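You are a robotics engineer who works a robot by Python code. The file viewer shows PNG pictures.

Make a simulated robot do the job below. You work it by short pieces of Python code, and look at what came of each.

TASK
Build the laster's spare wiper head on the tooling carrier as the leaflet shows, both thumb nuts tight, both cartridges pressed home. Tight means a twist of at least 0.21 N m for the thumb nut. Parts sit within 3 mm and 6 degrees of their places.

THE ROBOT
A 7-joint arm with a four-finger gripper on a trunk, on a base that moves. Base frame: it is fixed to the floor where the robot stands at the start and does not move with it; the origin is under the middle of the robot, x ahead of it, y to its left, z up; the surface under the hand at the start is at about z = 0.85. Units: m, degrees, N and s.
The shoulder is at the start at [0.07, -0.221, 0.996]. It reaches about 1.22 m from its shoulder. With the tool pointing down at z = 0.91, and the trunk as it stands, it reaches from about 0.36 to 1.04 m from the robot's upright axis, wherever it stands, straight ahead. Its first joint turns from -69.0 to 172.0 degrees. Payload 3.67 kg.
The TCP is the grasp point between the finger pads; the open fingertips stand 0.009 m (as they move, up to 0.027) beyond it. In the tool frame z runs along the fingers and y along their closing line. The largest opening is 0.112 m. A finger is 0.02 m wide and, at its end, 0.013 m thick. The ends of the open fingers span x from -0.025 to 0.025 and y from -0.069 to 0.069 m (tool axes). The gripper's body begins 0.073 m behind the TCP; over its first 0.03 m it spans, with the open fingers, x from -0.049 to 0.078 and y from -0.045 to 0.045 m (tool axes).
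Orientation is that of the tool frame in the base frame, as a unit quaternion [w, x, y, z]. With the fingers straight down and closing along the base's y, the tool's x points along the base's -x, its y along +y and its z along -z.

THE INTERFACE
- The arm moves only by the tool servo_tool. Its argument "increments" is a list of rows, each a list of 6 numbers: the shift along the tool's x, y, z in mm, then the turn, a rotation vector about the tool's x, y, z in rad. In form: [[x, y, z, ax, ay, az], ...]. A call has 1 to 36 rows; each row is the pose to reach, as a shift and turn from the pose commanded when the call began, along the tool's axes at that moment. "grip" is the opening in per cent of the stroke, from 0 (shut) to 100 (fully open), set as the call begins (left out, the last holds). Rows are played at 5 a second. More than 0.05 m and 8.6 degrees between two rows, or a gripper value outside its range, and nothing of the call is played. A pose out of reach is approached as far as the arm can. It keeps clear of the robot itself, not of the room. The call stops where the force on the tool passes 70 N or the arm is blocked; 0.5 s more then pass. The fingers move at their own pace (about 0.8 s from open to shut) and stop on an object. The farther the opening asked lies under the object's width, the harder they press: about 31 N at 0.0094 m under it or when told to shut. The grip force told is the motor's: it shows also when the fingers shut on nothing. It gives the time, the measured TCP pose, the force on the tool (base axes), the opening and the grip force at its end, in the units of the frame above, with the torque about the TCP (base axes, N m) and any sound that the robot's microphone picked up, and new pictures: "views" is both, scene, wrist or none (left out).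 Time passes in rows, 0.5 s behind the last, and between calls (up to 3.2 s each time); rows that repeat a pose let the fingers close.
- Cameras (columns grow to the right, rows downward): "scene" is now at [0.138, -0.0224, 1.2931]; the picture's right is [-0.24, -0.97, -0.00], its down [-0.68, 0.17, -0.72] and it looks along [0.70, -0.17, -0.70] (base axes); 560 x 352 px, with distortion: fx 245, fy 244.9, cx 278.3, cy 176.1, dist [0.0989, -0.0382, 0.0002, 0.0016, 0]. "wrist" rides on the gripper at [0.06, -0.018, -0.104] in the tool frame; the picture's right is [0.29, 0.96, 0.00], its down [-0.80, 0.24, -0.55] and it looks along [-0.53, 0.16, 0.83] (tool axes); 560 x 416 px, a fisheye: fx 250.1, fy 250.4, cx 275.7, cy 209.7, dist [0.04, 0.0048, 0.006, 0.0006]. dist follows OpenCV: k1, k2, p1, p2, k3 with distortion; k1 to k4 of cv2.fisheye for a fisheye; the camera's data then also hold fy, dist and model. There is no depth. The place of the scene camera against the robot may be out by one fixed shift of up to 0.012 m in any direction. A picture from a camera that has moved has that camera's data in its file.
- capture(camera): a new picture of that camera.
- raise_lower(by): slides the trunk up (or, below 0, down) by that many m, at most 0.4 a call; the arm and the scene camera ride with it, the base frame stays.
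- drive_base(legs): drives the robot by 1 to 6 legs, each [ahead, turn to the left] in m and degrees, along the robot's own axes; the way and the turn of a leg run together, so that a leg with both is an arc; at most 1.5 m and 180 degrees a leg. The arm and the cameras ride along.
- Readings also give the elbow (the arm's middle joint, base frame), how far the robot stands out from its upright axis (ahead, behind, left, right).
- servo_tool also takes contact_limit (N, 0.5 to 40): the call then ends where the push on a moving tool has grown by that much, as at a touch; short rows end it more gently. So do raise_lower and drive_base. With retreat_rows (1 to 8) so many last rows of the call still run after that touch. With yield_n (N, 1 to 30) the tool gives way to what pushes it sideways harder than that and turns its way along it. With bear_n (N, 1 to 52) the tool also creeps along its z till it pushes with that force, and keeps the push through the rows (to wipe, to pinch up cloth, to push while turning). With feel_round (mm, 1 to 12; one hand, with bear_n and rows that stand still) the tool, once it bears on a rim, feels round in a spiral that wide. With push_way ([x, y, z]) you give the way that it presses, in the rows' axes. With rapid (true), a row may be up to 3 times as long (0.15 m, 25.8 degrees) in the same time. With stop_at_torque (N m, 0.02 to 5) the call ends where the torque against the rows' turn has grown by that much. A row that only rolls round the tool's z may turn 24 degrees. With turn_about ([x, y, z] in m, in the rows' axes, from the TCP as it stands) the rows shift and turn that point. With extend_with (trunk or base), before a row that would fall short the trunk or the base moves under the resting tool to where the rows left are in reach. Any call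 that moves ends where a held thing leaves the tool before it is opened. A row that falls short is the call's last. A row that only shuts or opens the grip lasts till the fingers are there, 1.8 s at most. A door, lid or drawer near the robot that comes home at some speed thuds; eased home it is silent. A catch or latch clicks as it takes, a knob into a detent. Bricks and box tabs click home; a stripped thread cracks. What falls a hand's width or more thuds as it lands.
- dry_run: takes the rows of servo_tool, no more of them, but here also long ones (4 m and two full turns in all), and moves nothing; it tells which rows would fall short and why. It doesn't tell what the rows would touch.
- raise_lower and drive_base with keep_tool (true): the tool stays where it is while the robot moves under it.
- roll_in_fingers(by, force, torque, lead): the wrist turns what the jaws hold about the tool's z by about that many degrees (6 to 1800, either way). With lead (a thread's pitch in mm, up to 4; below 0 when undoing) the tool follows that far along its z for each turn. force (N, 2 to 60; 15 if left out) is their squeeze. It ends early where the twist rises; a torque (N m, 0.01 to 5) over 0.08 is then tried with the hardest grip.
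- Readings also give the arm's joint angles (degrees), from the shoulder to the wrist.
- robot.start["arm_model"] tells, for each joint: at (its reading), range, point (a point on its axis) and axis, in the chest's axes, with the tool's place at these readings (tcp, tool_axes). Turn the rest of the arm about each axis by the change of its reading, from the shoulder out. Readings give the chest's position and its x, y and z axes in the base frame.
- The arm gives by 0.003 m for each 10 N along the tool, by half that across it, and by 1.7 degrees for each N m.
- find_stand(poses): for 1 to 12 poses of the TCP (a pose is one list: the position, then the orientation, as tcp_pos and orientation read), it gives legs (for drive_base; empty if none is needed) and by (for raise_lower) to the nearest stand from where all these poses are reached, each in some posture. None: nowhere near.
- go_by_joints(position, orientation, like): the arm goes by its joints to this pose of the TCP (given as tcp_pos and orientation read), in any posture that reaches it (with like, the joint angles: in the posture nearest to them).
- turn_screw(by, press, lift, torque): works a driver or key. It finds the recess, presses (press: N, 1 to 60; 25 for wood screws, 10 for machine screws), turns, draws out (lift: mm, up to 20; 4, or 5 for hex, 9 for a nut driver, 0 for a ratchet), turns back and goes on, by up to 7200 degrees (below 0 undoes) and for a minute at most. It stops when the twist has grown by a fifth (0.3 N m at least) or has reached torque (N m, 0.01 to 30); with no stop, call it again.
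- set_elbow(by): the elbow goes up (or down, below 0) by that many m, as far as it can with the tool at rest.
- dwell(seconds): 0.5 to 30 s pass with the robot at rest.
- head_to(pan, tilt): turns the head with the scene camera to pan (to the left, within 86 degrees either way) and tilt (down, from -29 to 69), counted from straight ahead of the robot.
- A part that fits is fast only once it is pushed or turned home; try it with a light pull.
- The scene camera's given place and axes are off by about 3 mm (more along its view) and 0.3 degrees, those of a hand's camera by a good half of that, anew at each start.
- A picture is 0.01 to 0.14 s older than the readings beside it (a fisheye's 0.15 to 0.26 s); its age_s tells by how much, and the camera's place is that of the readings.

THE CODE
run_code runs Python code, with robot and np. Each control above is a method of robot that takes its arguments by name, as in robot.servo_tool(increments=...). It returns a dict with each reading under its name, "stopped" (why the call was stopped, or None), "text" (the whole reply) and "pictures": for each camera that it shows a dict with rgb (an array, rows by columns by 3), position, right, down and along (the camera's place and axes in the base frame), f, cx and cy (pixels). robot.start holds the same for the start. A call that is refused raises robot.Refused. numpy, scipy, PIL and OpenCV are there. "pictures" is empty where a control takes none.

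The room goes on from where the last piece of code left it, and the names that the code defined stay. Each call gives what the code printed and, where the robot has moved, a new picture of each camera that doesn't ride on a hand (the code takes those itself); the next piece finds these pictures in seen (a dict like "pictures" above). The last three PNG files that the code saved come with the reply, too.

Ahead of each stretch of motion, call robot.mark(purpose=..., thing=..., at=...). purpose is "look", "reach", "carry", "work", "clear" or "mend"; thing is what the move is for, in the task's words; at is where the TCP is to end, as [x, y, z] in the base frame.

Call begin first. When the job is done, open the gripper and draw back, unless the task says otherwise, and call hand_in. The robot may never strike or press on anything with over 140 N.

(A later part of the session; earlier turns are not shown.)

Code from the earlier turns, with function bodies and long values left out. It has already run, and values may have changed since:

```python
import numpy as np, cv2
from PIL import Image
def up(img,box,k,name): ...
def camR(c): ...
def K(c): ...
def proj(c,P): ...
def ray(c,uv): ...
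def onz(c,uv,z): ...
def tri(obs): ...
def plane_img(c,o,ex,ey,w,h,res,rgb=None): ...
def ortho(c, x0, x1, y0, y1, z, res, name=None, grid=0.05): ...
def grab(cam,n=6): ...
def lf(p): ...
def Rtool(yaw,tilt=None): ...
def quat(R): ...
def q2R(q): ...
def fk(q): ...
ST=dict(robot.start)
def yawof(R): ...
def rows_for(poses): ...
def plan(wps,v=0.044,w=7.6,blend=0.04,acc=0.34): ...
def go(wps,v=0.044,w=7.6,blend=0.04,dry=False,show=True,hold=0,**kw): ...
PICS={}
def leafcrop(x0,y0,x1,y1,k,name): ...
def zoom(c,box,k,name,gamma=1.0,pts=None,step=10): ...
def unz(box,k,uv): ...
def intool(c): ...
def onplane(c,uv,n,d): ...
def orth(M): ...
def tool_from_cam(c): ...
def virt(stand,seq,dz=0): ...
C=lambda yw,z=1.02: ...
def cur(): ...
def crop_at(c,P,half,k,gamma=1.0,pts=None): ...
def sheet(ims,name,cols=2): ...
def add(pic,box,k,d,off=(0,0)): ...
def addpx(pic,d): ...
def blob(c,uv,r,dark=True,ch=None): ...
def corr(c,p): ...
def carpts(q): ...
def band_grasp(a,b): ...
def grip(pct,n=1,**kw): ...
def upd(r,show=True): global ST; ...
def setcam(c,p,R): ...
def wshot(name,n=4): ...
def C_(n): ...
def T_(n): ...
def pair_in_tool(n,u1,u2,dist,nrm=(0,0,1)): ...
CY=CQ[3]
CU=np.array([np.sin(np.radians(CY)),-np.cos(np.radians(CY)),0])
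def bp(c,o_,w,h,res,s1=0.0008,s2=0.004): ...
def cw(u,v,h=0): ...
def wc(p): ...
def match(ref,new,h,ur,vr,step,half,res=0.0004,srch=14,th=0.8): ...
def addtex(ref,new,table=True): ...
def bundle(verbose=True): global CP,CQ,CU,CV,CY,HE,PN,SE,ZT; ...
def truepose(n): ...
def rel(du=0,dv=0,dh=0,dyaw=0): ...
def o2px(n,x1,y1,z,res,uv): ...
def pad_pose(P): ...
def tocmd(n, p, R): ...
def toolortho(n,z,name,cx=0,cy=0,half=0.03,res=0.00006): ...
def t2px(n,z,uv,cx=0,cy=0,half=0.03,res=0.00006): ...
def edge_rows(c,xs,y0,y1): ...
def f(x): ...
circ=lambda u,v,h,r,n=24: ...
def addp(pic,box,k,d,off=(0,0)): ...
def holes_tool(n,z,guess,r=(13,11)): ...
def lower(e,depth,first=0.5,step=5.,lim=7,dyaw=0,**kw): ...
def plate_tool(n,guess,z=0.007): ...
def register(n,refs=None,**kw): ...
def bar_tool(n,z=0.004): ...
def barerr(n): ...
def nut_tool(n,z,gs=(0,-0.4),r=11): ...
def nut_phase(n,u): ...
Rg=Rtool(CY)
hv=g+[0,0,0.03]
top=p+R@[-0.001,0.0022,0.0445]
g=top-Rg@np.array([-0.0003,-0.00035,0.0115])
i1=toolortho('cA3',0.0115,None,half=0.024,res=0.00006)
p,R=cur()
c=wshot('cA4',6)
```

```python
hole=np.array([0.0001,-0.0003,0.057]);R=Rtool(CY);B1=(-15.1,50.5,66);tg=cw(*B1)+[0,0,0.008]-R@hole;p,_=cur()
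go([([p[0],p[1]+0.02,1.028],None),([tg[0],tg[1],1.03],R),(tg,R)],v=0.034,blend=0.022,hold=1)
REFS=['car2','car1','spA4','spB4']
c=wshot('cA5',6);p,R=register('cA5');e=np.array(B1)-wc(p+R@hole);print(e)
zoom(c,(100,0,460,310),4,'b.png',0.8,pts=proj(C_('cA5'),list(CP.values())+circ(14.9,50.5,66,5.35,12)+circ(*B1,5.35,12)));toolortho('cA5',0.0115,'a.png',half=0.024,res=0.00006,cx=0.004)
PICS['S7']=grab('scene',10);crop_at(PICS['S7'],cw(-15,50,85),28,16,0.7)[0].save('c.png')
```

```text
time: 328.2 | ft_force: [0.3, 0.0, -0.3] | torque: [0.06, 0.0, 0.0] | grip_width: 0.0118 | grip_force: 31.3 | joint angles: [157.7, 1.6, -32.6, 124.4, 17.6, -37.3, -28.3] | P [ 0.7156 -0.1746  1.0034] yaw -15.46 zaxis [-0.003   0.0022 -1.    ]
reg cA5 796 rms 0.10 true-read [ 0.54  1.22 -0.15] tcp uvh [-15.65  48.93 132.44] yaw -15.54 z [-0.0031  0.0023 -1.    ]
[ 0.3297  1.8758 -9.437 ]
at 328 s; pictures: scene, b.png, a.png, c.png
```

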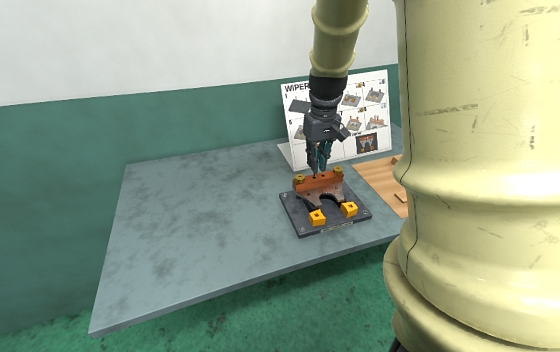

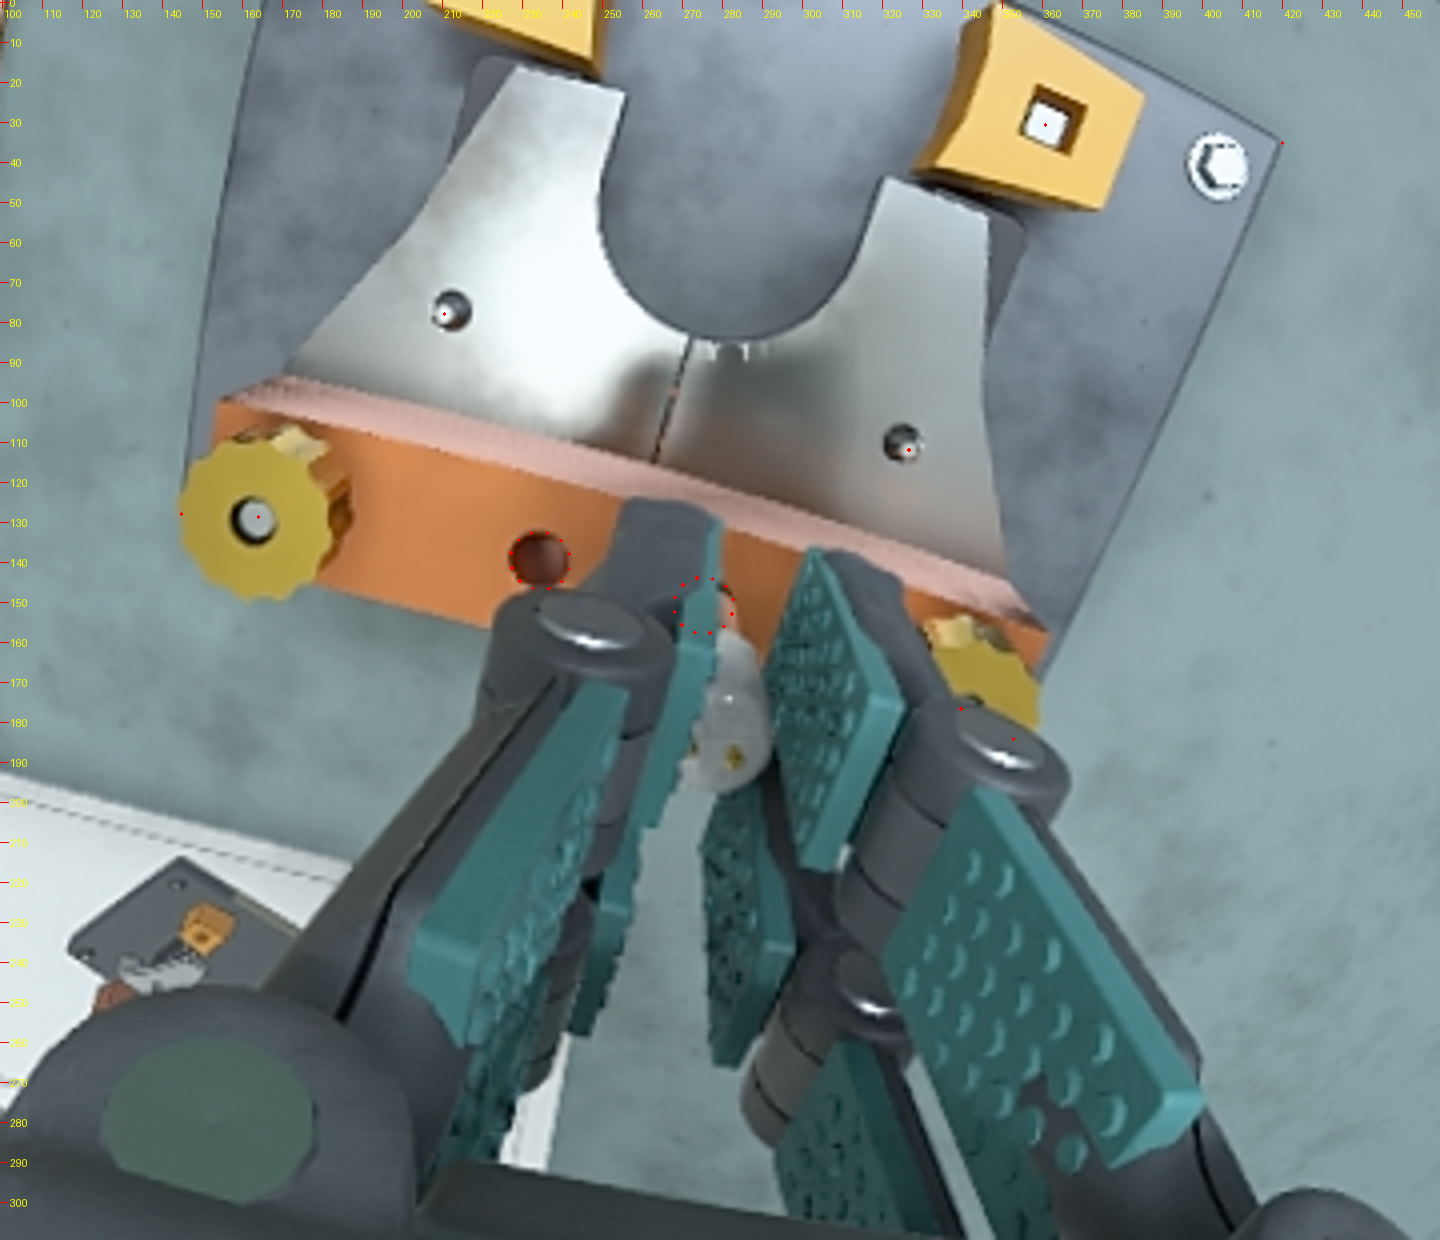

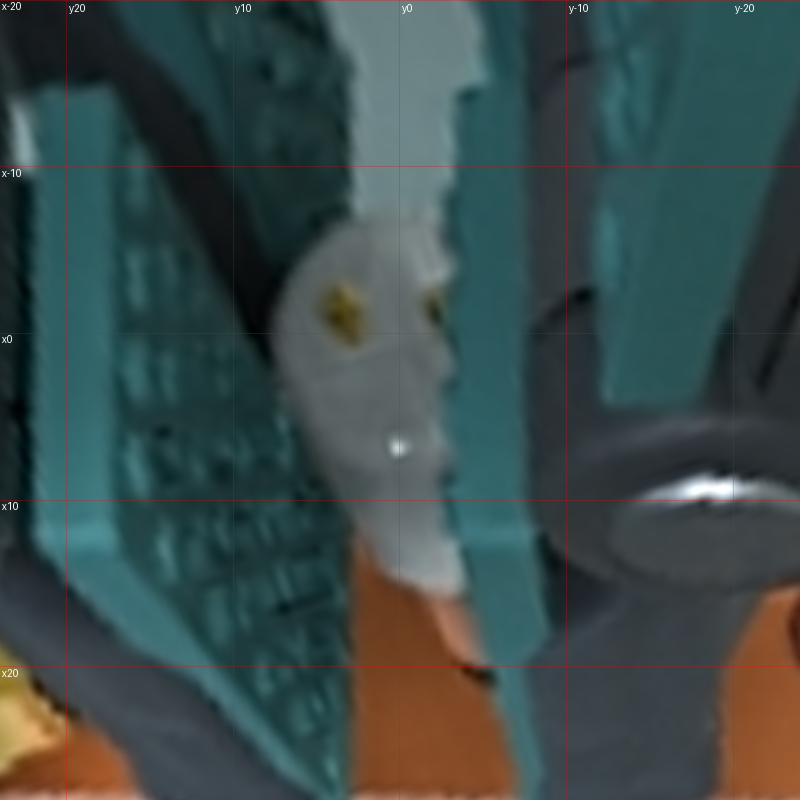

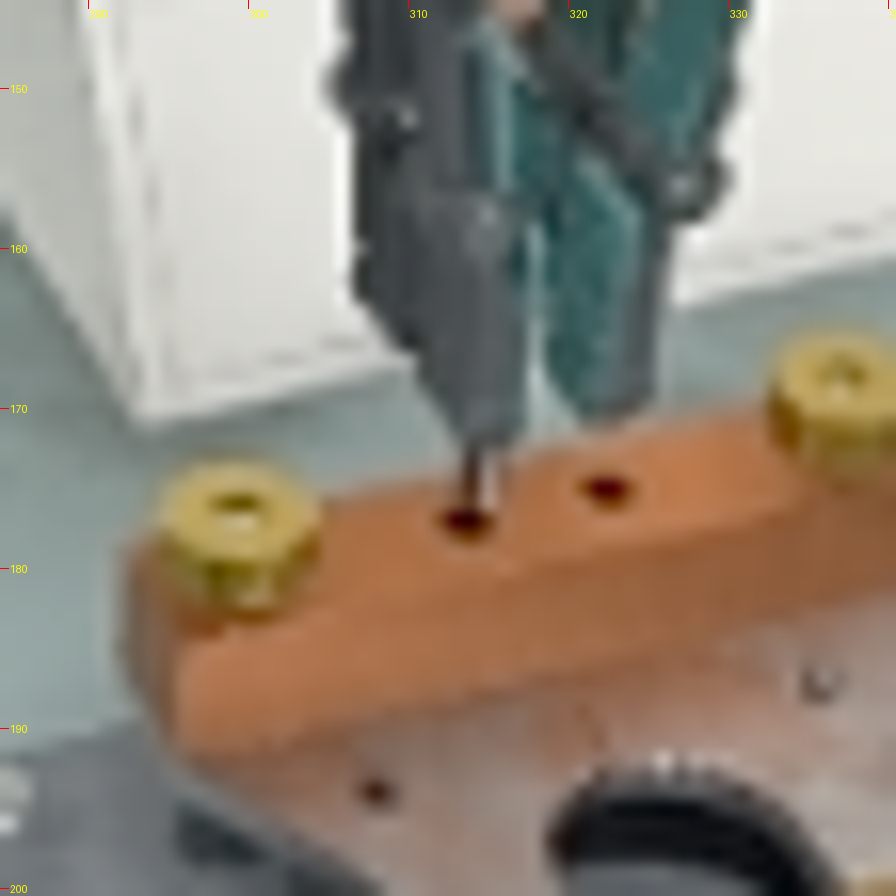

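```python
Rv=Rtool(CY)
go([tocmd('cA5',cw(*B1)+[0,0,0.0045]-Rv@hole,Rv)],v=0.008,hold=1)
wshot('cA6',6);p,R=register('cA6');e=np.array(B1)-wc(p+R@hole);print(e)
if np.abs(e[:2]).max()<1.0:
    r=lower(e*0.7,wc(p)[2]-66-32+1,first=0.5,step=2,lim=6)
    c=wshot('cA7',4);p,R=register('cA7');print(np.array(B1)-wc(p+R@hole),'head gap',wc(p)[2]-66-32)
    toolortho('cA7',0.0115,'a.png',half=0.024,res=0.00006,cx=0.004)
```

```text
time: 328.9 | ft_force: [0.9, -0.4, -0.1] | torque: [0.01, -0.01, 0.03] | grip_width: 0.0118 | grip_force: 30.8 | joint angles: [157.4, 1.8, -32.5, 124.6, 17.9, -36.2, -28.1] | P [ 0.7162 -0.175   0.9981] yaw -15.93 zaxis [ 0.0022 -0.0009 -1.    ]
reg cA6 805 rms 0.10 true-read [0.28 0.86 1.43] tcp uvh [-14.97  49.47 128.72] yaw -16.01 z [ 0.0024 -0.0015 -1.    ]
[-0.4738  0.9727 -5.7241]
time: 332.4 | ft_force: [-0.4, 1.2, -1.4] | torque: [0.08, 0.05, 0.01] | grip_width: 0.0118 | grip_force: 30.4 | joint angles: [155.7, 3.3, -31.7, 124.8, 18.2, -34.0, -28.2] | stopped in row 15: the force on the tool changed by as much as was asked; the commanded pose now lies on the row's line, as far along as the tool got | P [ 0.7179 -0.1748  0.9771] yaw -16.04 zaxis [ 0.0011  0.0038 -1.    ]
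reg cA7 741 rms 0.11 true-read [ 0.21  0.51 -0.51] tcp uvh [-15.3   51.03 105.79] yaw -16.05 z [-0.0008  0.0046 -1.    ]
[ 0.1389 -0.3117 17.2109] head gap 7.78952520703433
at 332 s; pictures: scene, a.png
```

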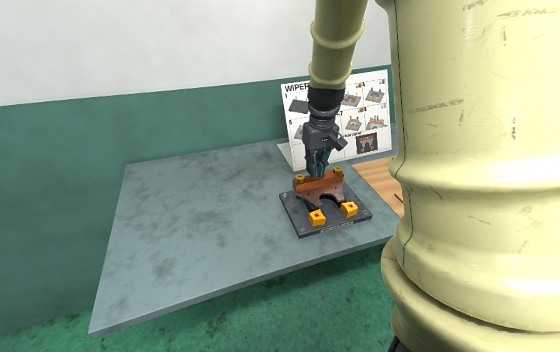

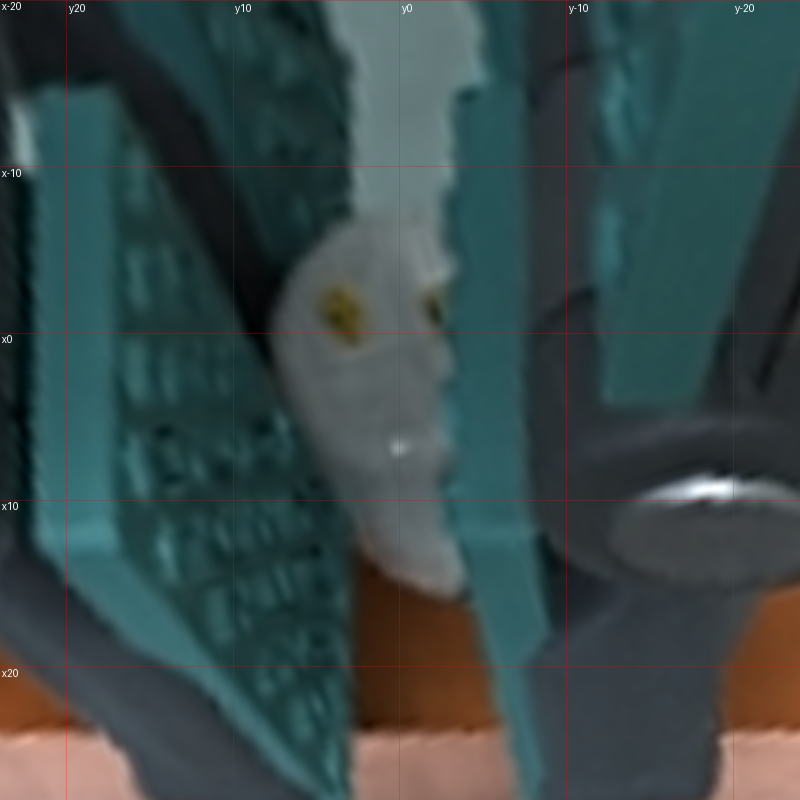

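```python
robot.mark(purpose='work',thing='cartridge',at=list(cw(-15.1,50.5,98)))
r=upd(robot.servo_tool(increments=[[0]*6]*8,bear_n=30))
c=wshot('cA8',4);p,R=register('cA8');print('head gap',wc(p)[2]-66-32)
toolortho('cA8',0.0115,'a.png',half=0.024,res=0.00006,cx=0.004)
```

```text
time: 334.2 | ft_force: [-1.1, 0.1, 30.1] | mean force: [-1.21, 0.55, 17.42] | torque: [0.04, 0.13, -0.02] | grip_width: 0.0118 | grip_force: 31.3 | joint angles: [154.7, 4.0, -31.3, 124.9, 18.3, -32.5, -28.2] | heard: snap | P [ 0.7187 -0.1735  0.9667] yaw -16.11 zaxis [ 0.0028 -0.0003 -1.    ]
reg cA8 746 rms 0.12 true-read [-0.6  -0.69 -0.07] tcp uvh [-15.43  50.94  95.82] yaw -16.03 z [ 0.0023 -0.0005 -1.    ]
head gap -2.18496055582807
at 334 s; pictures: scene, a.png
```

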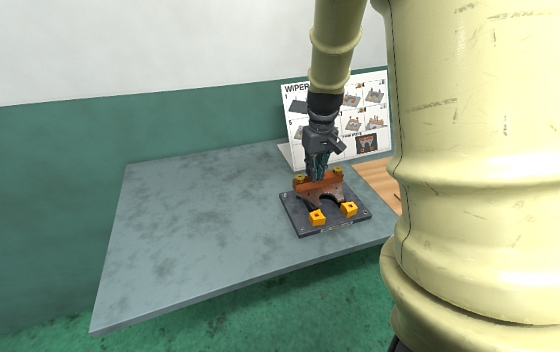

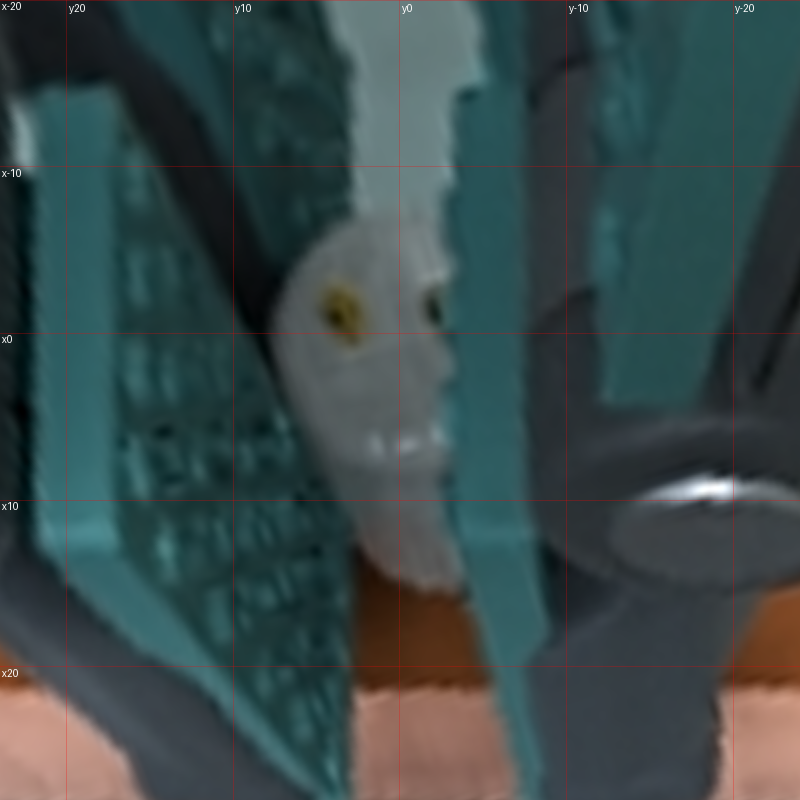

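```python
r=upd(robot.servo_tool(increments=[[0]*6]*6,bear_n=4,push_way=[0,0,-1]))
c=wshot('cA9',4);p,R=register('cA9');print('tcp h',wc(p)[2])
toolortho('cA9',0.0115,'a.png',half=0.024,res=0.00006,cx=0.004)
```

```text
time: 335.6 | ft_force: [-0.5, 2.7, -3.5] | mean force: [-1.18, 1.07, 1.83] | torque: [0.15, 0.07, -0.02] | grip_width: 0.0118 | grip_force: 30.8 | joint angles: [155.2, 3.9, -31.4, 124.9, 18.0, -33.2, -28.1] | P [ 0.7178 -0.175   0.9693] yaw -15.88 zaxis [-0.0011  0.0051 -1.    ]
reg cA9 743 rms 0.11 true-read [0.48 0.57 0.11] tcp uvh [-15.19  51.21  98.6 ] yaw -16.03 z [-0.001   0.0046 -1.    ]
tcp h 98.59651157246117
at 336 s; pictures: scene, a.png
```

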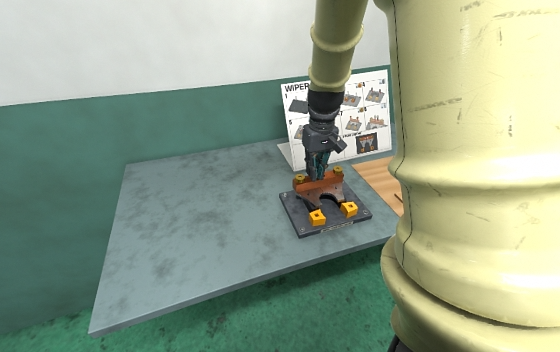

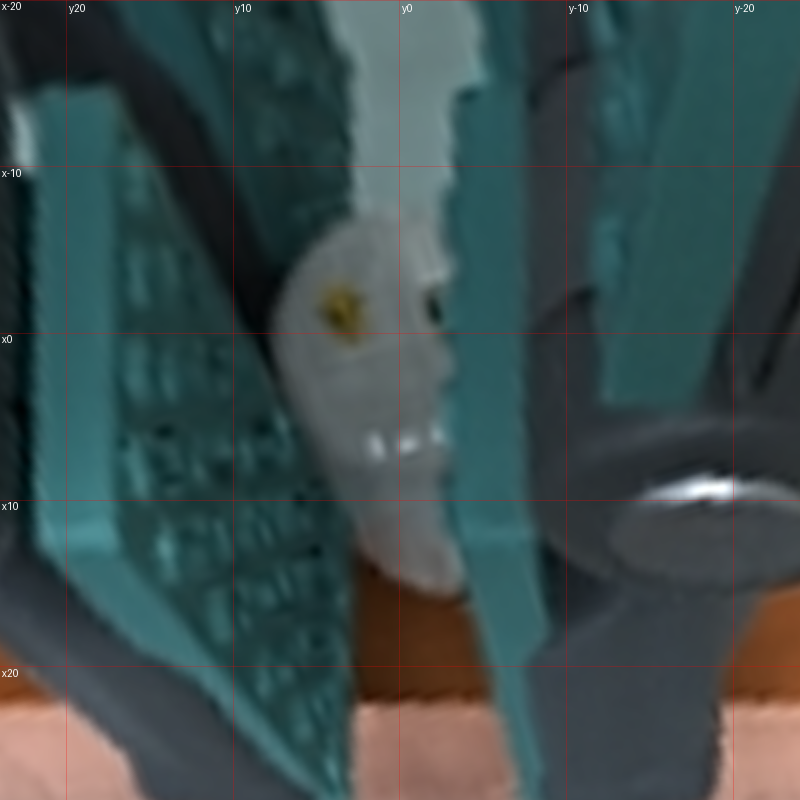

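```python
robot.mark(purpose='clear',thing='cartridge',at=list(cur()[0]+[0,0,0.045]))
grip(22,2)
c=wshot('cA10',6);p,R=register('cA10')
zoom(c,(220,110,340,230),9,'a.png',0.7,pts=proj(C_('cA10'),circ(-15.1,50.5,86,8)+circ(-15.1,50.5,66,8)[13:]))
```

```text
time: 336.8 | ft_force: [1.1, 0.9, 0.6] | mean force: [-0.24, 0.69, -0.84] | torque: [-0.01, 0.02, 0.01] | grip_width: 0.0248 | grip_force: 0.0 | joint angles: [155.2, 4.0, -31.4, 124.8, 18.0, -33.3, -28.1] | P [ 0.7179 -0.1755  0.9691] yaw -15.88 zaxis [-0.001   0.0053 -1.    ]
reg cA10 709 rms 0.11 true-read [0.6  0.44 0.24] tcp uvh [-14.67  51.64  98.53] yaw -16.03 z [-0.001   0.0052 -1.    ]
at 337 s; pictures: scene, a.png
```

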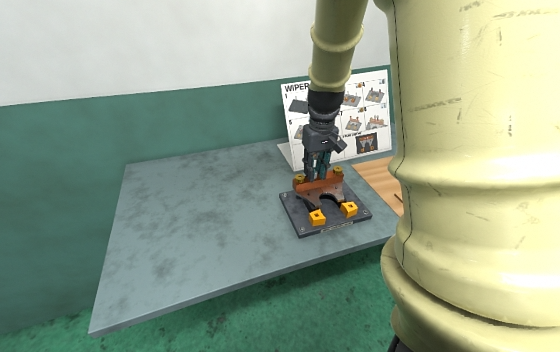

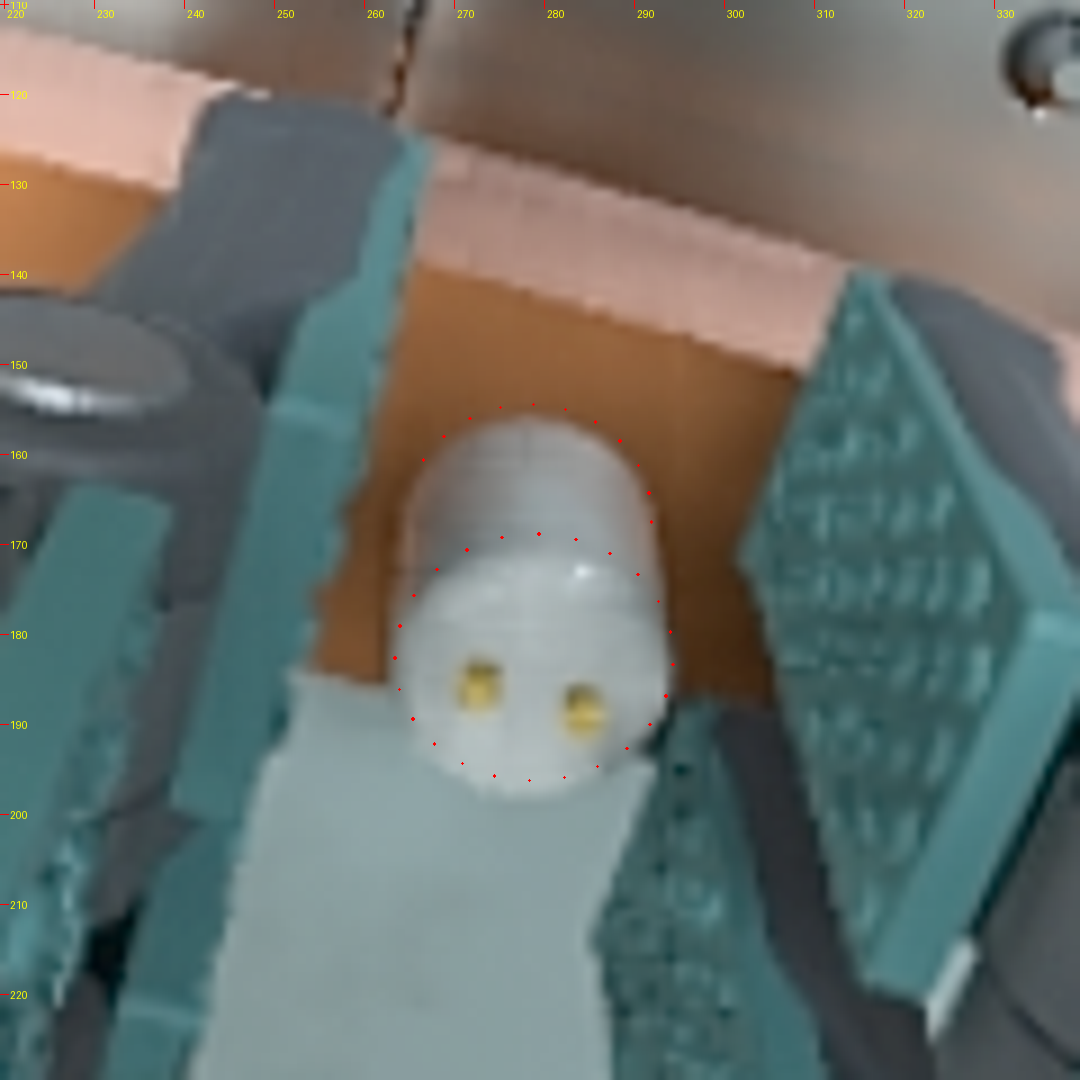

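```python
robot.mark(purpose='work',thing='cartridge',at=list(cw(-15.1,50.5,97)))
grip(0)
r=upd(robot.servo_tool(increments=[[0]*6]*6,bear_n=25))
c=wshot('cA11',4);register('cA11')
r=upd(robot.servo_tool(increments=[[0]*6]*4,bear_n=1.5))
robot.mark(purpose='clear',thing='cartridge',at=list(cur()[0]+[0,0,0.045]))
grip(22,2)
c=wshot('cA12',6);p,R=register('cA12')
zoom(c,(220,110,340,230),9,'a.png',0.7,pts=proj(C_('cA12'),circ(-15.1,50.5,86,8)+circ(-15.1,50.5,66,8)[13:]))
```

```text
time: 337.4 | ft_force: [-0.6, 0.9, 0.6] | mean force: [0.2, 0.08, -0.18] | torque: [0.03, -0.03, -0.02] | grip_width: 0.0121 | grip_force: 30.5 | joint angles: [155.3, 3.9, -31.4, 124.9, 18.0, -33.3, -28.1] | P [ 0.7174 -0.1752  0.9698] yaw -15.87 zaxis [-0.001   0.0055 -1.    ]
time: 338.9 | ft_force: [-1.0, -0.8, 26.5] | mean force: [-0.59, -0.28, 18.61] | torque: [0.02, 0.06, -0.01] | grip_width: 0.0121 | grip_force: 30.9 | joint angles: [154.8, 3.8, -31.2, 125.1, 18.0, -32.3, -27.9] | P [ 0.7177 -0.1744  0.967 ] yaw -15.95 zaxis [ 0.0046 -0.0065 -1.    ]
reg cA11 735 rms 0.12 true-read [0.12 0.32 0.03] tcp uvh [-15.44  50.73  96.23] yaw -15.98 z [ 0.0031 -0.0071 -1.    ]
time: 339.9 | ft_force: [-0.3, 1.1, -0.3] | mean force: [-0.06, 0.31, 7.5] | torque: [0.0, 0.03, 0.02] | grip_width: 0.0121 | grip_force: 31.0 | joint angles: [155.0, 3.7, -31.3, 125.2, 17.9, -32.5, -27.8] | P [ 0.7176 -0.1744  0.9666] yaw -16.03 zaxis [ 0.0021 -0.0061 -1.    ]
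time: 340.7 | ft_force: [-0.4, -0.4, 0.1] | mean force: [-0.03, 0.38, -0.03] | torque: [0.04, 0.03, -0.02] | grip_width: 0.0248 | grip_force: 0.0 | joint angles: [155.0, 3.8, -31.3, 125.1, 17.9, -32.5, -27.8] | P [ 0.7178 -0.1752  0.9663] yaw -16.03 zaxis [ 0.0021 -0.0048 -1.    ]
reg cA12 719 rms 0.12 true-read [0.31 0.59 0.53] tcp uvh [-14.96  51.09  96.07] yaw -16.00 z [ 0.0005 -0.0047 -1.    ]
at 341 s; pictures: scene, a.png
```

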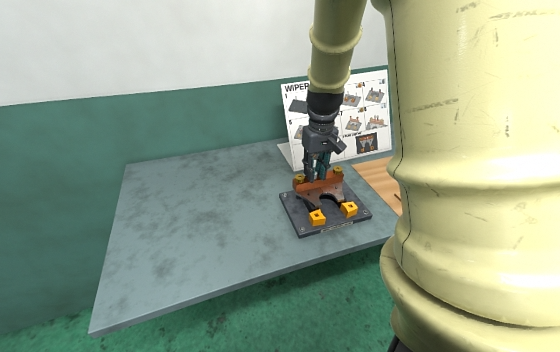

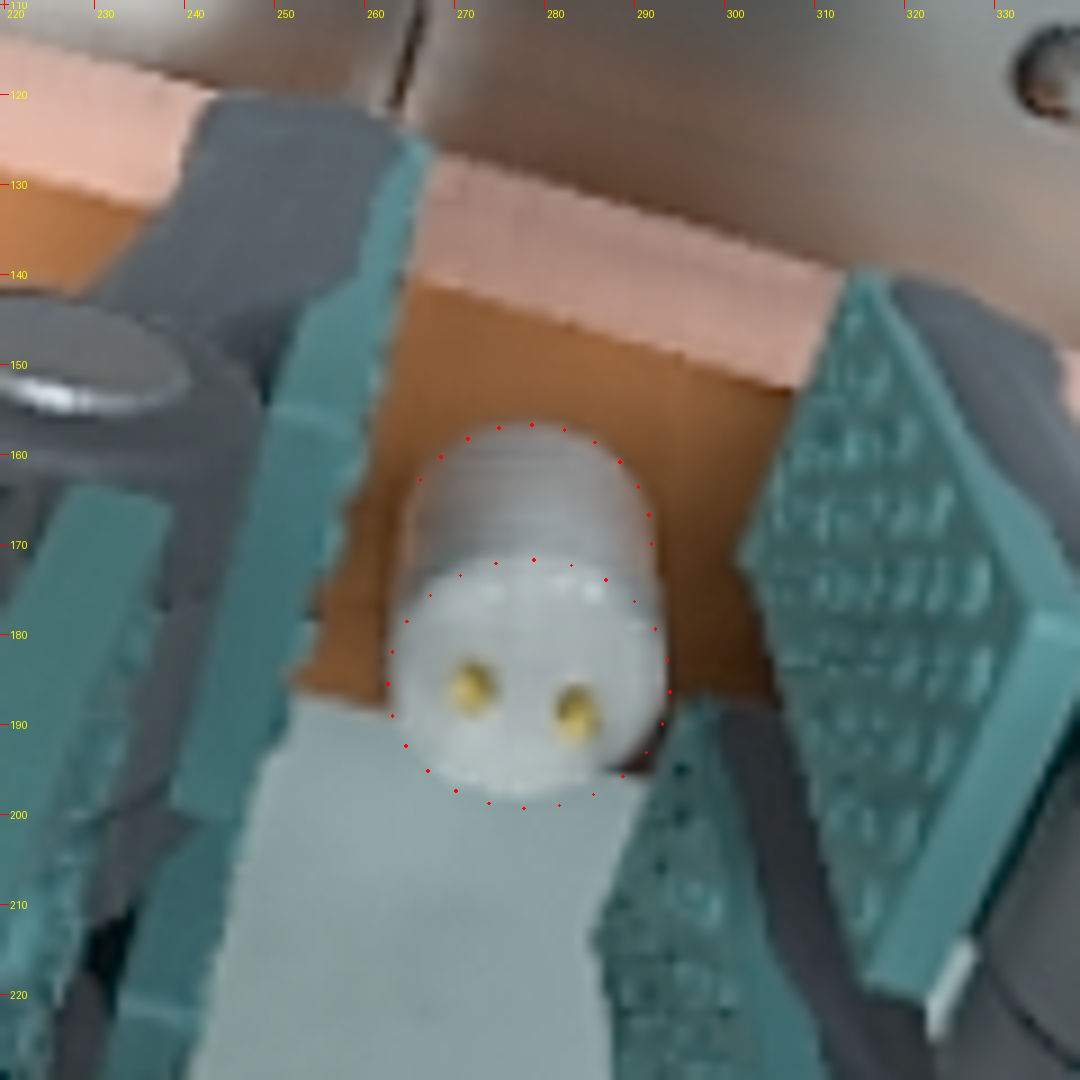

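```python
robot.mark(purpose='work',thing='cartridge',at=list(cur()[0]))
grip(0)
def pullstep(n,mm):
    upd(robot.servo_tool(increments=[[0,0,-mm*k/2,0,0,0] for k in (1,2,2,2,2)]));wshot(n,3);return wc(register(n)[0])[2]
wshot('t0',3);h0=wc(register('t0')[0])[2]
for k in range(2):
    h=pullstep('t1',0.8);print('moved',h-h0)
    if ST['mean force'][2]<-3.8: break
```

```text
time: 341.5 | ft_force: [0.7, 1.3, 0.8] | mean force: [0.24, 1.18, 0.35] | torque: [0.06, -0.01, -0.01] | grip_width: 0.0119 | grip_force: 31.5 | joint angles: [155.0, 3.9, -31.3, 125.1, 17.9, -32.6, -27.9] | P [ 0.7174 -0.1752  0.9671] yaw -15.90 zaxis [ 0.0014 -0.0022 -1.    ]
reg t0 739 rms 0.12 true-read [ 0.9   0.64 -0.36] tcp uvh [-15.13  51.26  95.94] yaw -15.97 z [ 0.0002 -0.0032 -1.    ]
time: 342.6 | ft_force: [-1.1, 1.2, -0.2] | mean force: [-0.48, 1.94, -0.25] | torque: [0.04, -0.04, 0.01] | grip_width: 0.0119 | grip_force: 31.3 | joint angles: [155.0, 3.9, -31.3, 125.0, 17.9, -32.6, -27.9] | P [ 0.7174 -0.1751  0.9671] yaw -15.90 zaxis [ 0.0011 -0.002  -1.    ]
reg t1 743 rms 0.12 true-read [ 0.83  0.6  -0.36] tcp uvh [-15.11  51.26  95.93] yaw -15.99 z [-0.0001 -0.002  -1.    ]
moved -0.0075228550535939576
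time: 343.7 | ft_force: [-2.2, 2.1, -3.3] | mean force: [-1.35, 1.78, -2.47] | torque: [0.08, 0.06, -0.04] | grip_width: 0.0119 | grip_force: 30.7 | joint angles: [155.0, 3.9, -31.3, 125.0, 17.8, -32.7, -27.8] | P [ 0.7175 -0.1752  0.9671] yaw -15.90 zaxis [-0.0003 -0.0017 -1.    ]
reg t1 742 rms 0.12 true-read [ 0.84  0.62 -0.37] tcp uvh [-15.11  51.32  95.93] yaw -15.99 z [-0.0012 -0.0016 -1.    ]
moved -0.003974965965085175
at 344 s; pictures: scene
```

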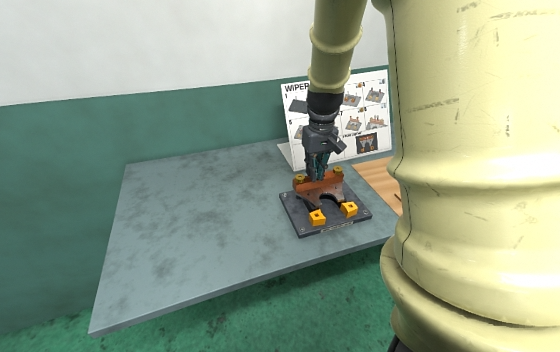

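```python
h=pullstep('t1',0.8);print('moved',h-h0)
```

```text
time: 344.8 | ft_force: [1.1, 0.3, -3.1] | mean force: [1.21, 0.78, -2.42] | torque: [0.05, -0.09, -0.01] | grip_width: 0.0119 | grip_force: 31.0 | joint angles: [155.1, 3.8, -31.2, 125.2, 17.9, -32.4, -27.8] | P [ 0.7173 -0.1751  0.9671] yaw -15.90 zaxis [ 0.003 -0.004 -1.   ]
reg t1 737 rms 0.12 true-read [ 0.83  0.65 -0.34] tcp uvh [-15.19  51.13  95.96] yaw -15.99 z [ 0.0019 -0.0038 -1.    ]
moved 0.02377826145311701
at 345 s; pictures: scene
```

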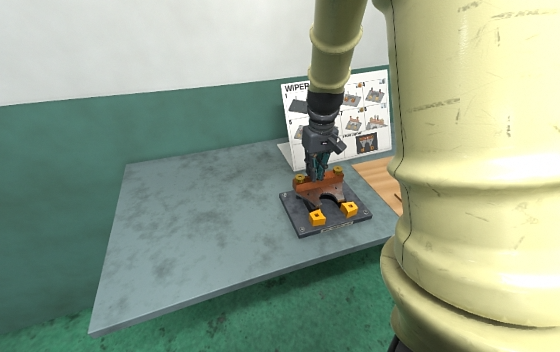

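```python
robot.mark(purpose='clear',thing='cartridge',at=list(cur()[0]+[0,0,0.045]))
grip(24)
c=wshot('cA13',4);register('cA13');i1=zoom(c,(230,130,330,230),8,None,0.7,pts=proj(C_('cA13'),circ(-15.1,50.5,86,8)+circ(-15.1,50.5,66,8)[13:]))
p,R=cur();Rg=Rtool(CY);g=PICS['cA3']['tcp']+0.05*CU;hv=g+[0,0,0.03]
robot.mark(purpose='reach',thing='second cartridge',at=list(g))
go([(p+[0,0,0.048],None),(hv+[0.0,0.03,0.068],Rg),(hv,None)],v=0.036,blend=0.018,hold=1)
c=wshot('cB1',6);print(cur()[0][2]-0.9023);sheet([i1,toolortho('cB1',0.042,None,half=0.024,res=0.00006)],'a.png')
```

```text
time: 345.6 | ft_force: [0.6, 0.1, 0.6] | mean force: [0.66, -0.06, -2.03] | torque: [-0.01, -0.04, -0.01] | grip_width: 0.0268 | grip_force: 0.1 | joint angles: [155.2, 3.7, -31.3, 125.1, 17.8, -32.7, -27.8] | P [ 0.7184 -0.1746  0.9686] yaw -15.90 zaxis [ 0.0027 -0.0032 -1.    ]
reg cA13 716 rms 0.12 true-read [0.3  0.75 1.37] tcp uvh [-15.95  51.51  99.18] yaw -15.99 z [ 0.0026 -0.0042 -1.    ]
time: 350.1 | ft_force: [0.0, -0.5, -0.4] | torque: [0.0, 0.02, -0.01] | grip_width: 0.0272 | grip_force: 0.1 | joint angles: [152.8, 36.1, -52.2, 88.2, 3.2, -47.6, -45.0] | P [ 0.6536 -0.5922  0.9474] yaw -15.87 zaxis [ 0.0009 -0.0004 -1.    ]
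0.045094033762005936
at 350 s; pictures: scene, a.png
```

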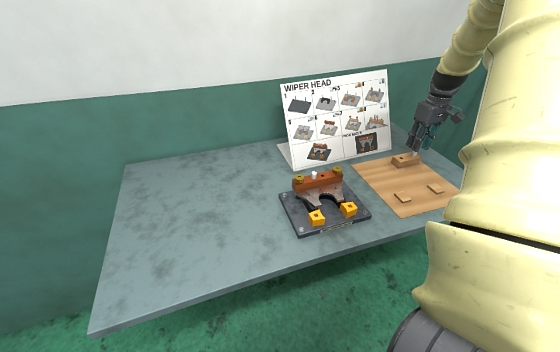

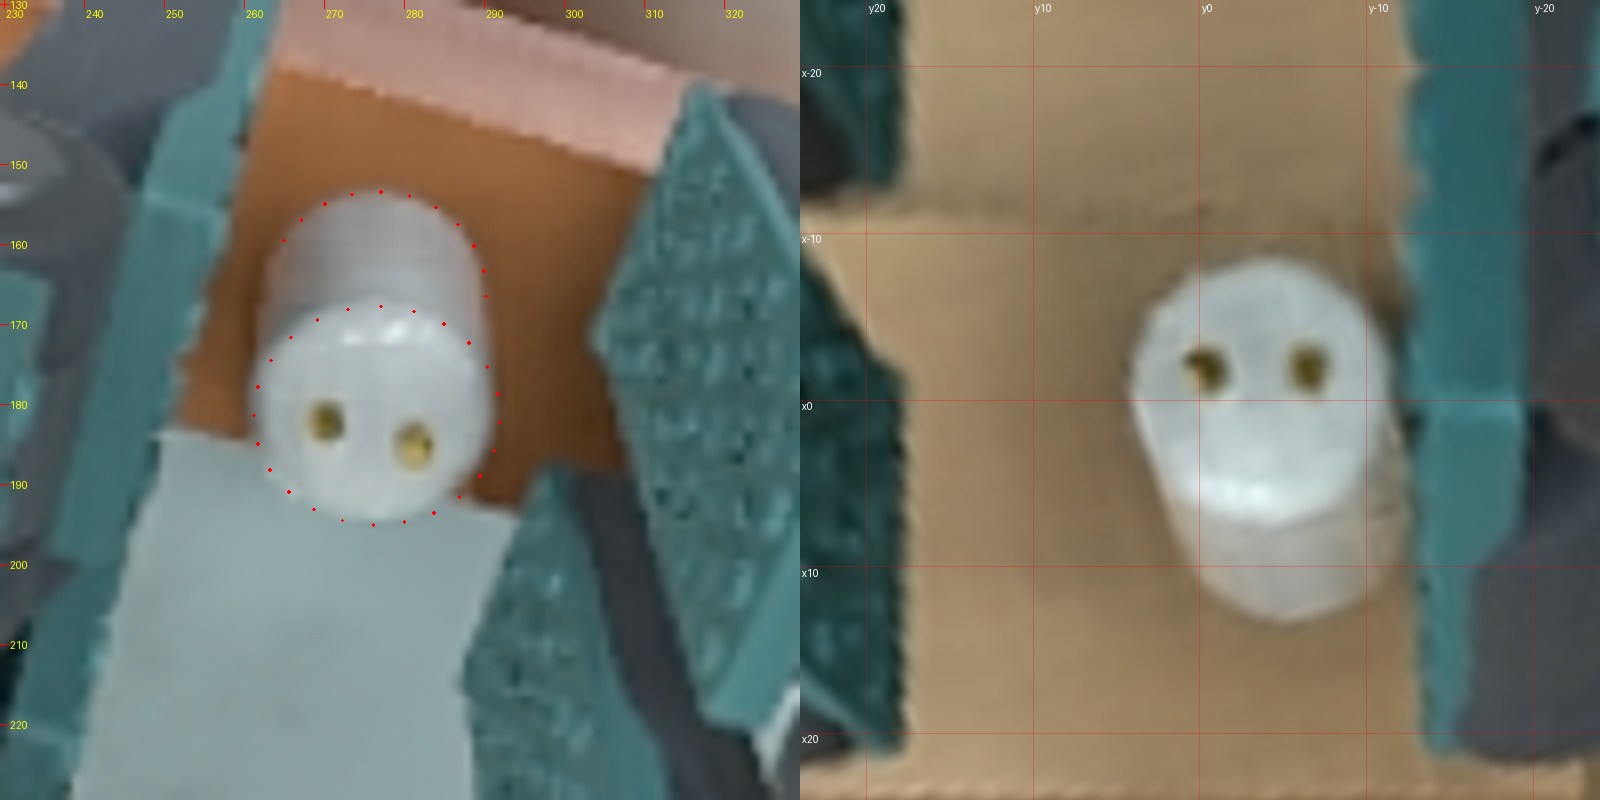

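```python
p,R=cur(); print(p,R,ST.keys() if hasattr(ST,'keys') else ST)
```

```text
[ 0.6536 -0.5922  0.9474] [[-0.9619  0.2734  0.0009]
 [ 0.2734  0.9619 -0.0004]
 [-0.001  -0.0002 -1.    ]] dict_keys(['stopped', 'text', 'time', 'tcp_pos', 'orientation', 'ft_force', 'torque', 'grip_width', 'grip_force', 'joint angles', 'elbow', "joints allow a turn about the tool's z of", 'trunk travel left (down, up)', 'robot x, y, heading', 'stands out', 'chest position', 'chest axes', 'head pan, tilt', 'pictures'])
at 350 s; pictures: none, as the robot has not moved
```

```python
p,R=cur(); Rg=Rtool(CY)
top=p+R@np.array([-0.0015,-0.0034,0.0445]); g=top-Rg@np.array([-0.0003,-0.00035,0.0115])
print(top,g)
robot.mark(purpose='reach',thing='second cartridge',at=[float(x) for x in g])
r=go([(g+[0,0,0.018],Rg),(g,Rg)],v=0.005,blend=0.005,contact_limit=6,hold=1)
wshot('cB2'); toolortho('cB2',0.0115,'a.png',half=0.024,res=0.00006)
Image.fromarray(np.asarray(PICS['cB2']['rgb']).astype('uint8')).resize((1120,832),Image.LANCZOS).save('b.png')
```

```text
[ 0.6542 -0.5959  0.9029] [ 0.654  -0.5955  0.9144]
time: 354.0 | ft_force: [0.4, 0.1, 1.5] | torque: [0.03, 0.01, 0.0] | grip_width: 0.0269 | grip_force: 0.0 | joint angles: [150.5, 39.1, -50.8, 86.9, 3.0, -45.7, -45.3] | stopped in row 10: the force on the tool changed by as much as was asked; the commanded pose now lies on the row's line, as far along as the tool got | P [ 0.653  -0.6005  0.9099] yaw -15.97 zaxis [-0.0001  0.005  -1.    ]
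at 354 s; pictures: scene, a.png, b.png
```

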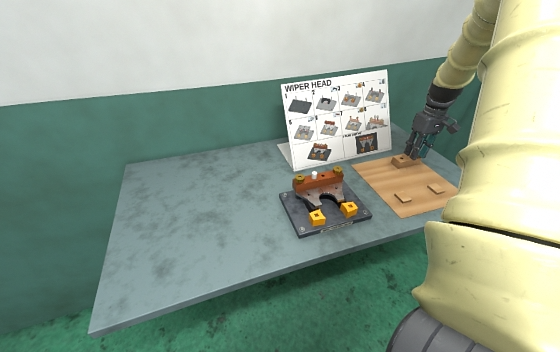

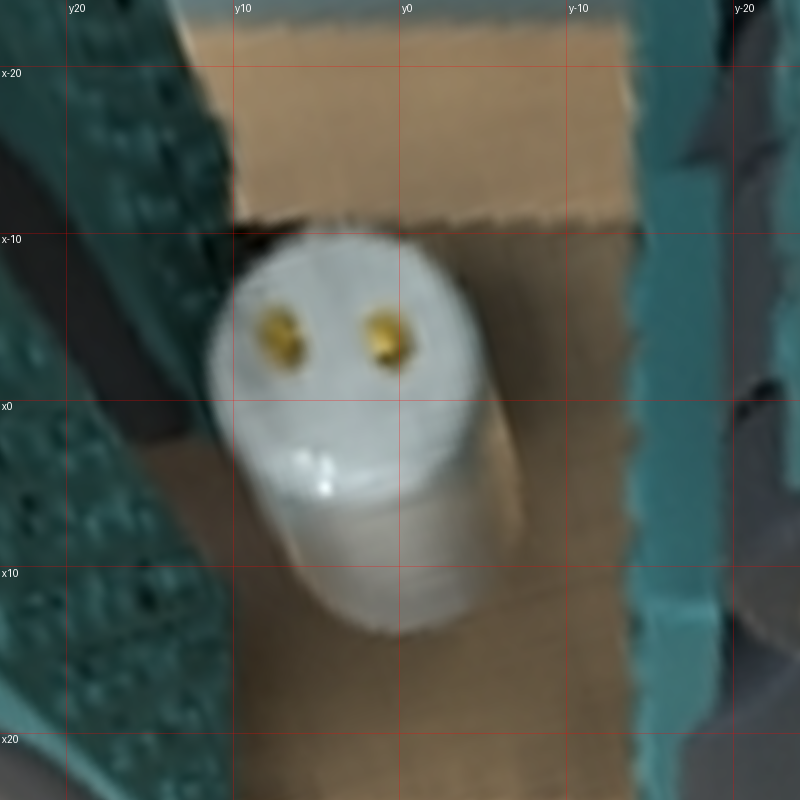

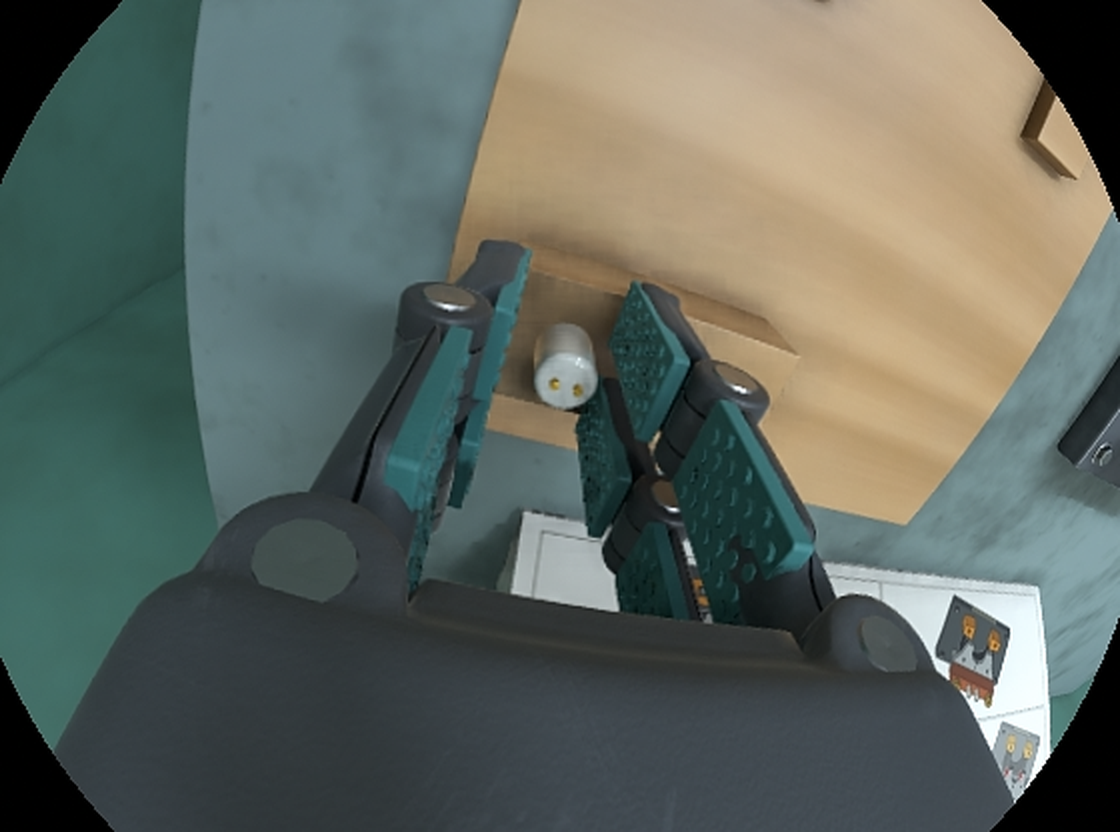

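```python
print(ST['text'])
wshot('cB2'); toolortho('cB2',0.007,'a.png',half=0.024,res=0.00006)
print([k for k in PICS if k.startswith('c')])
```

```text
time: 354.0
tcp_pos: [0.6533, -0.6004, 0.9104]
orientation: [-0.001, 0.138, 0.99, 0.002]
ft_force: [0.4, 0.1, 1.5]
torque: [0.03, 0.01, 0.0]
grip_width: 0.0269
grip_force: 0.0
joint angles: [150.5, 39.1, -50.8, 86.9, 3.0, -45.7, -45.3]
elbow: [0.4718, -0.2781, 1.4419]
joints allow a turn about the tool's z of: [260.0, -150.0]
trunk travel left (down, up): [-0.566, 0.274]
robot x, y, heading: [0.1761, 0.2846, 1.6]
stands out: [0.516, 0.28, 0.3, 0.968]
chest position: [0.1776, 0.2844, 1.118]
chest axes: [[0.9996, 0.0267, -0.0001], [-0.0267, 0.9996, 0.0008], [0.0002, -0.0008, 1.0]]
head pan, tilt: [-36.0, 40.0]
stopped in row 10: the force on the tool changed by as much as was asked; the commanded pose now lies on the row's line, as far along as the tool got
['car1', 'car2', 'cA1', 'cA2', 'cA3', 'cA4', 'cA5', 'cA6', 'cA7', 'cA8', 'cA9', 'cA10', 'cA11', 'cA12', 'cA13', 'cB1', 'cB2']
at 354 s; pictures: a.png
```

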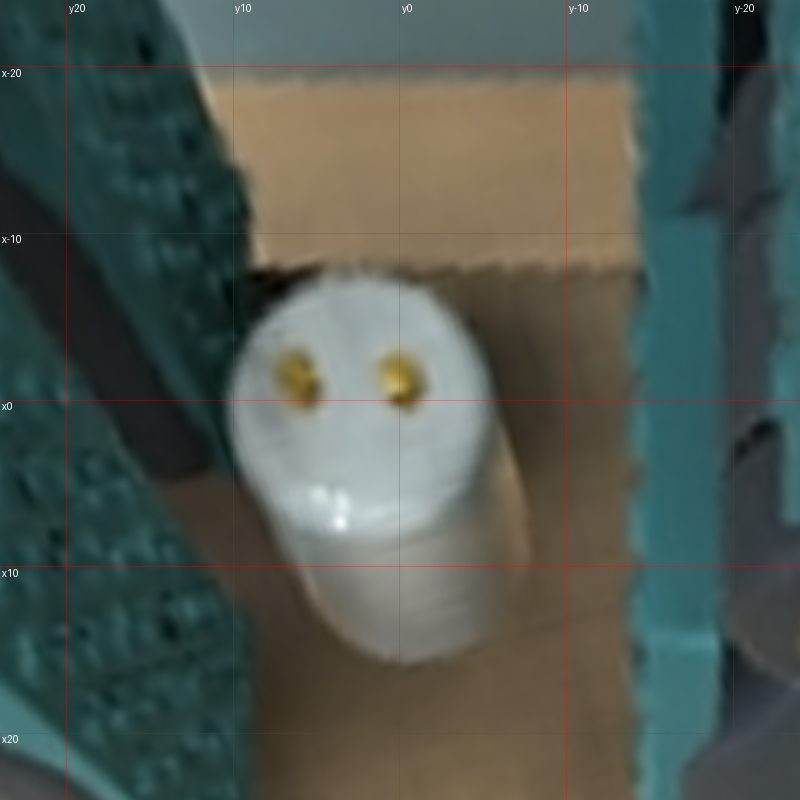

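```python
p,R=cur(); Rg=Rtool(CY)
top=p+R@np.array([0.0004,0.0023,0.007]); g=top-Rg@np.array([0.0,-0.00035,0.0115])
print(top,g)
robot.mark(purpose='reach',thing='second cartridge',at=[float(x) for x in g])
r=go([(g,Rg)],v=0.004,hold=2)
wshot('cB3'); a=toolortho('cB3',0.0115,None,half=0.024,res=0.00008)
ims=[a]+[toolortho(n,0.0115,None,half=0.024,res=0.00008) for n in ('cA2','cA3')]
W=Image.new('RGB',(1800,600))
for i,m in enumerate(ims): W.paste(m,(600*i,0))
W.save('a.png')
```

```text
[ 0.6532 -0.5982  0.903 ] [ 0.6533 -0.5978  0.9145]
time: 355.7 | ft_force: [0.6, 0.3, 0.4] | mean force: [-0.13, 0.1, -0.21] | torque: [0.02, 0.0, 0.01] | grip_width: 0.0273 | grip_force: 0.0 | joint angles: [151.0, 38.4, -51.0, 87.6, 3.0, -45.7, -45.1] | P [ 0.6528 -0.5981  0.9163] yaw -15.94 zaxis [ 0.0011  0.0035 -1.    ]
at 356 s; pictures: scene, a.png
```

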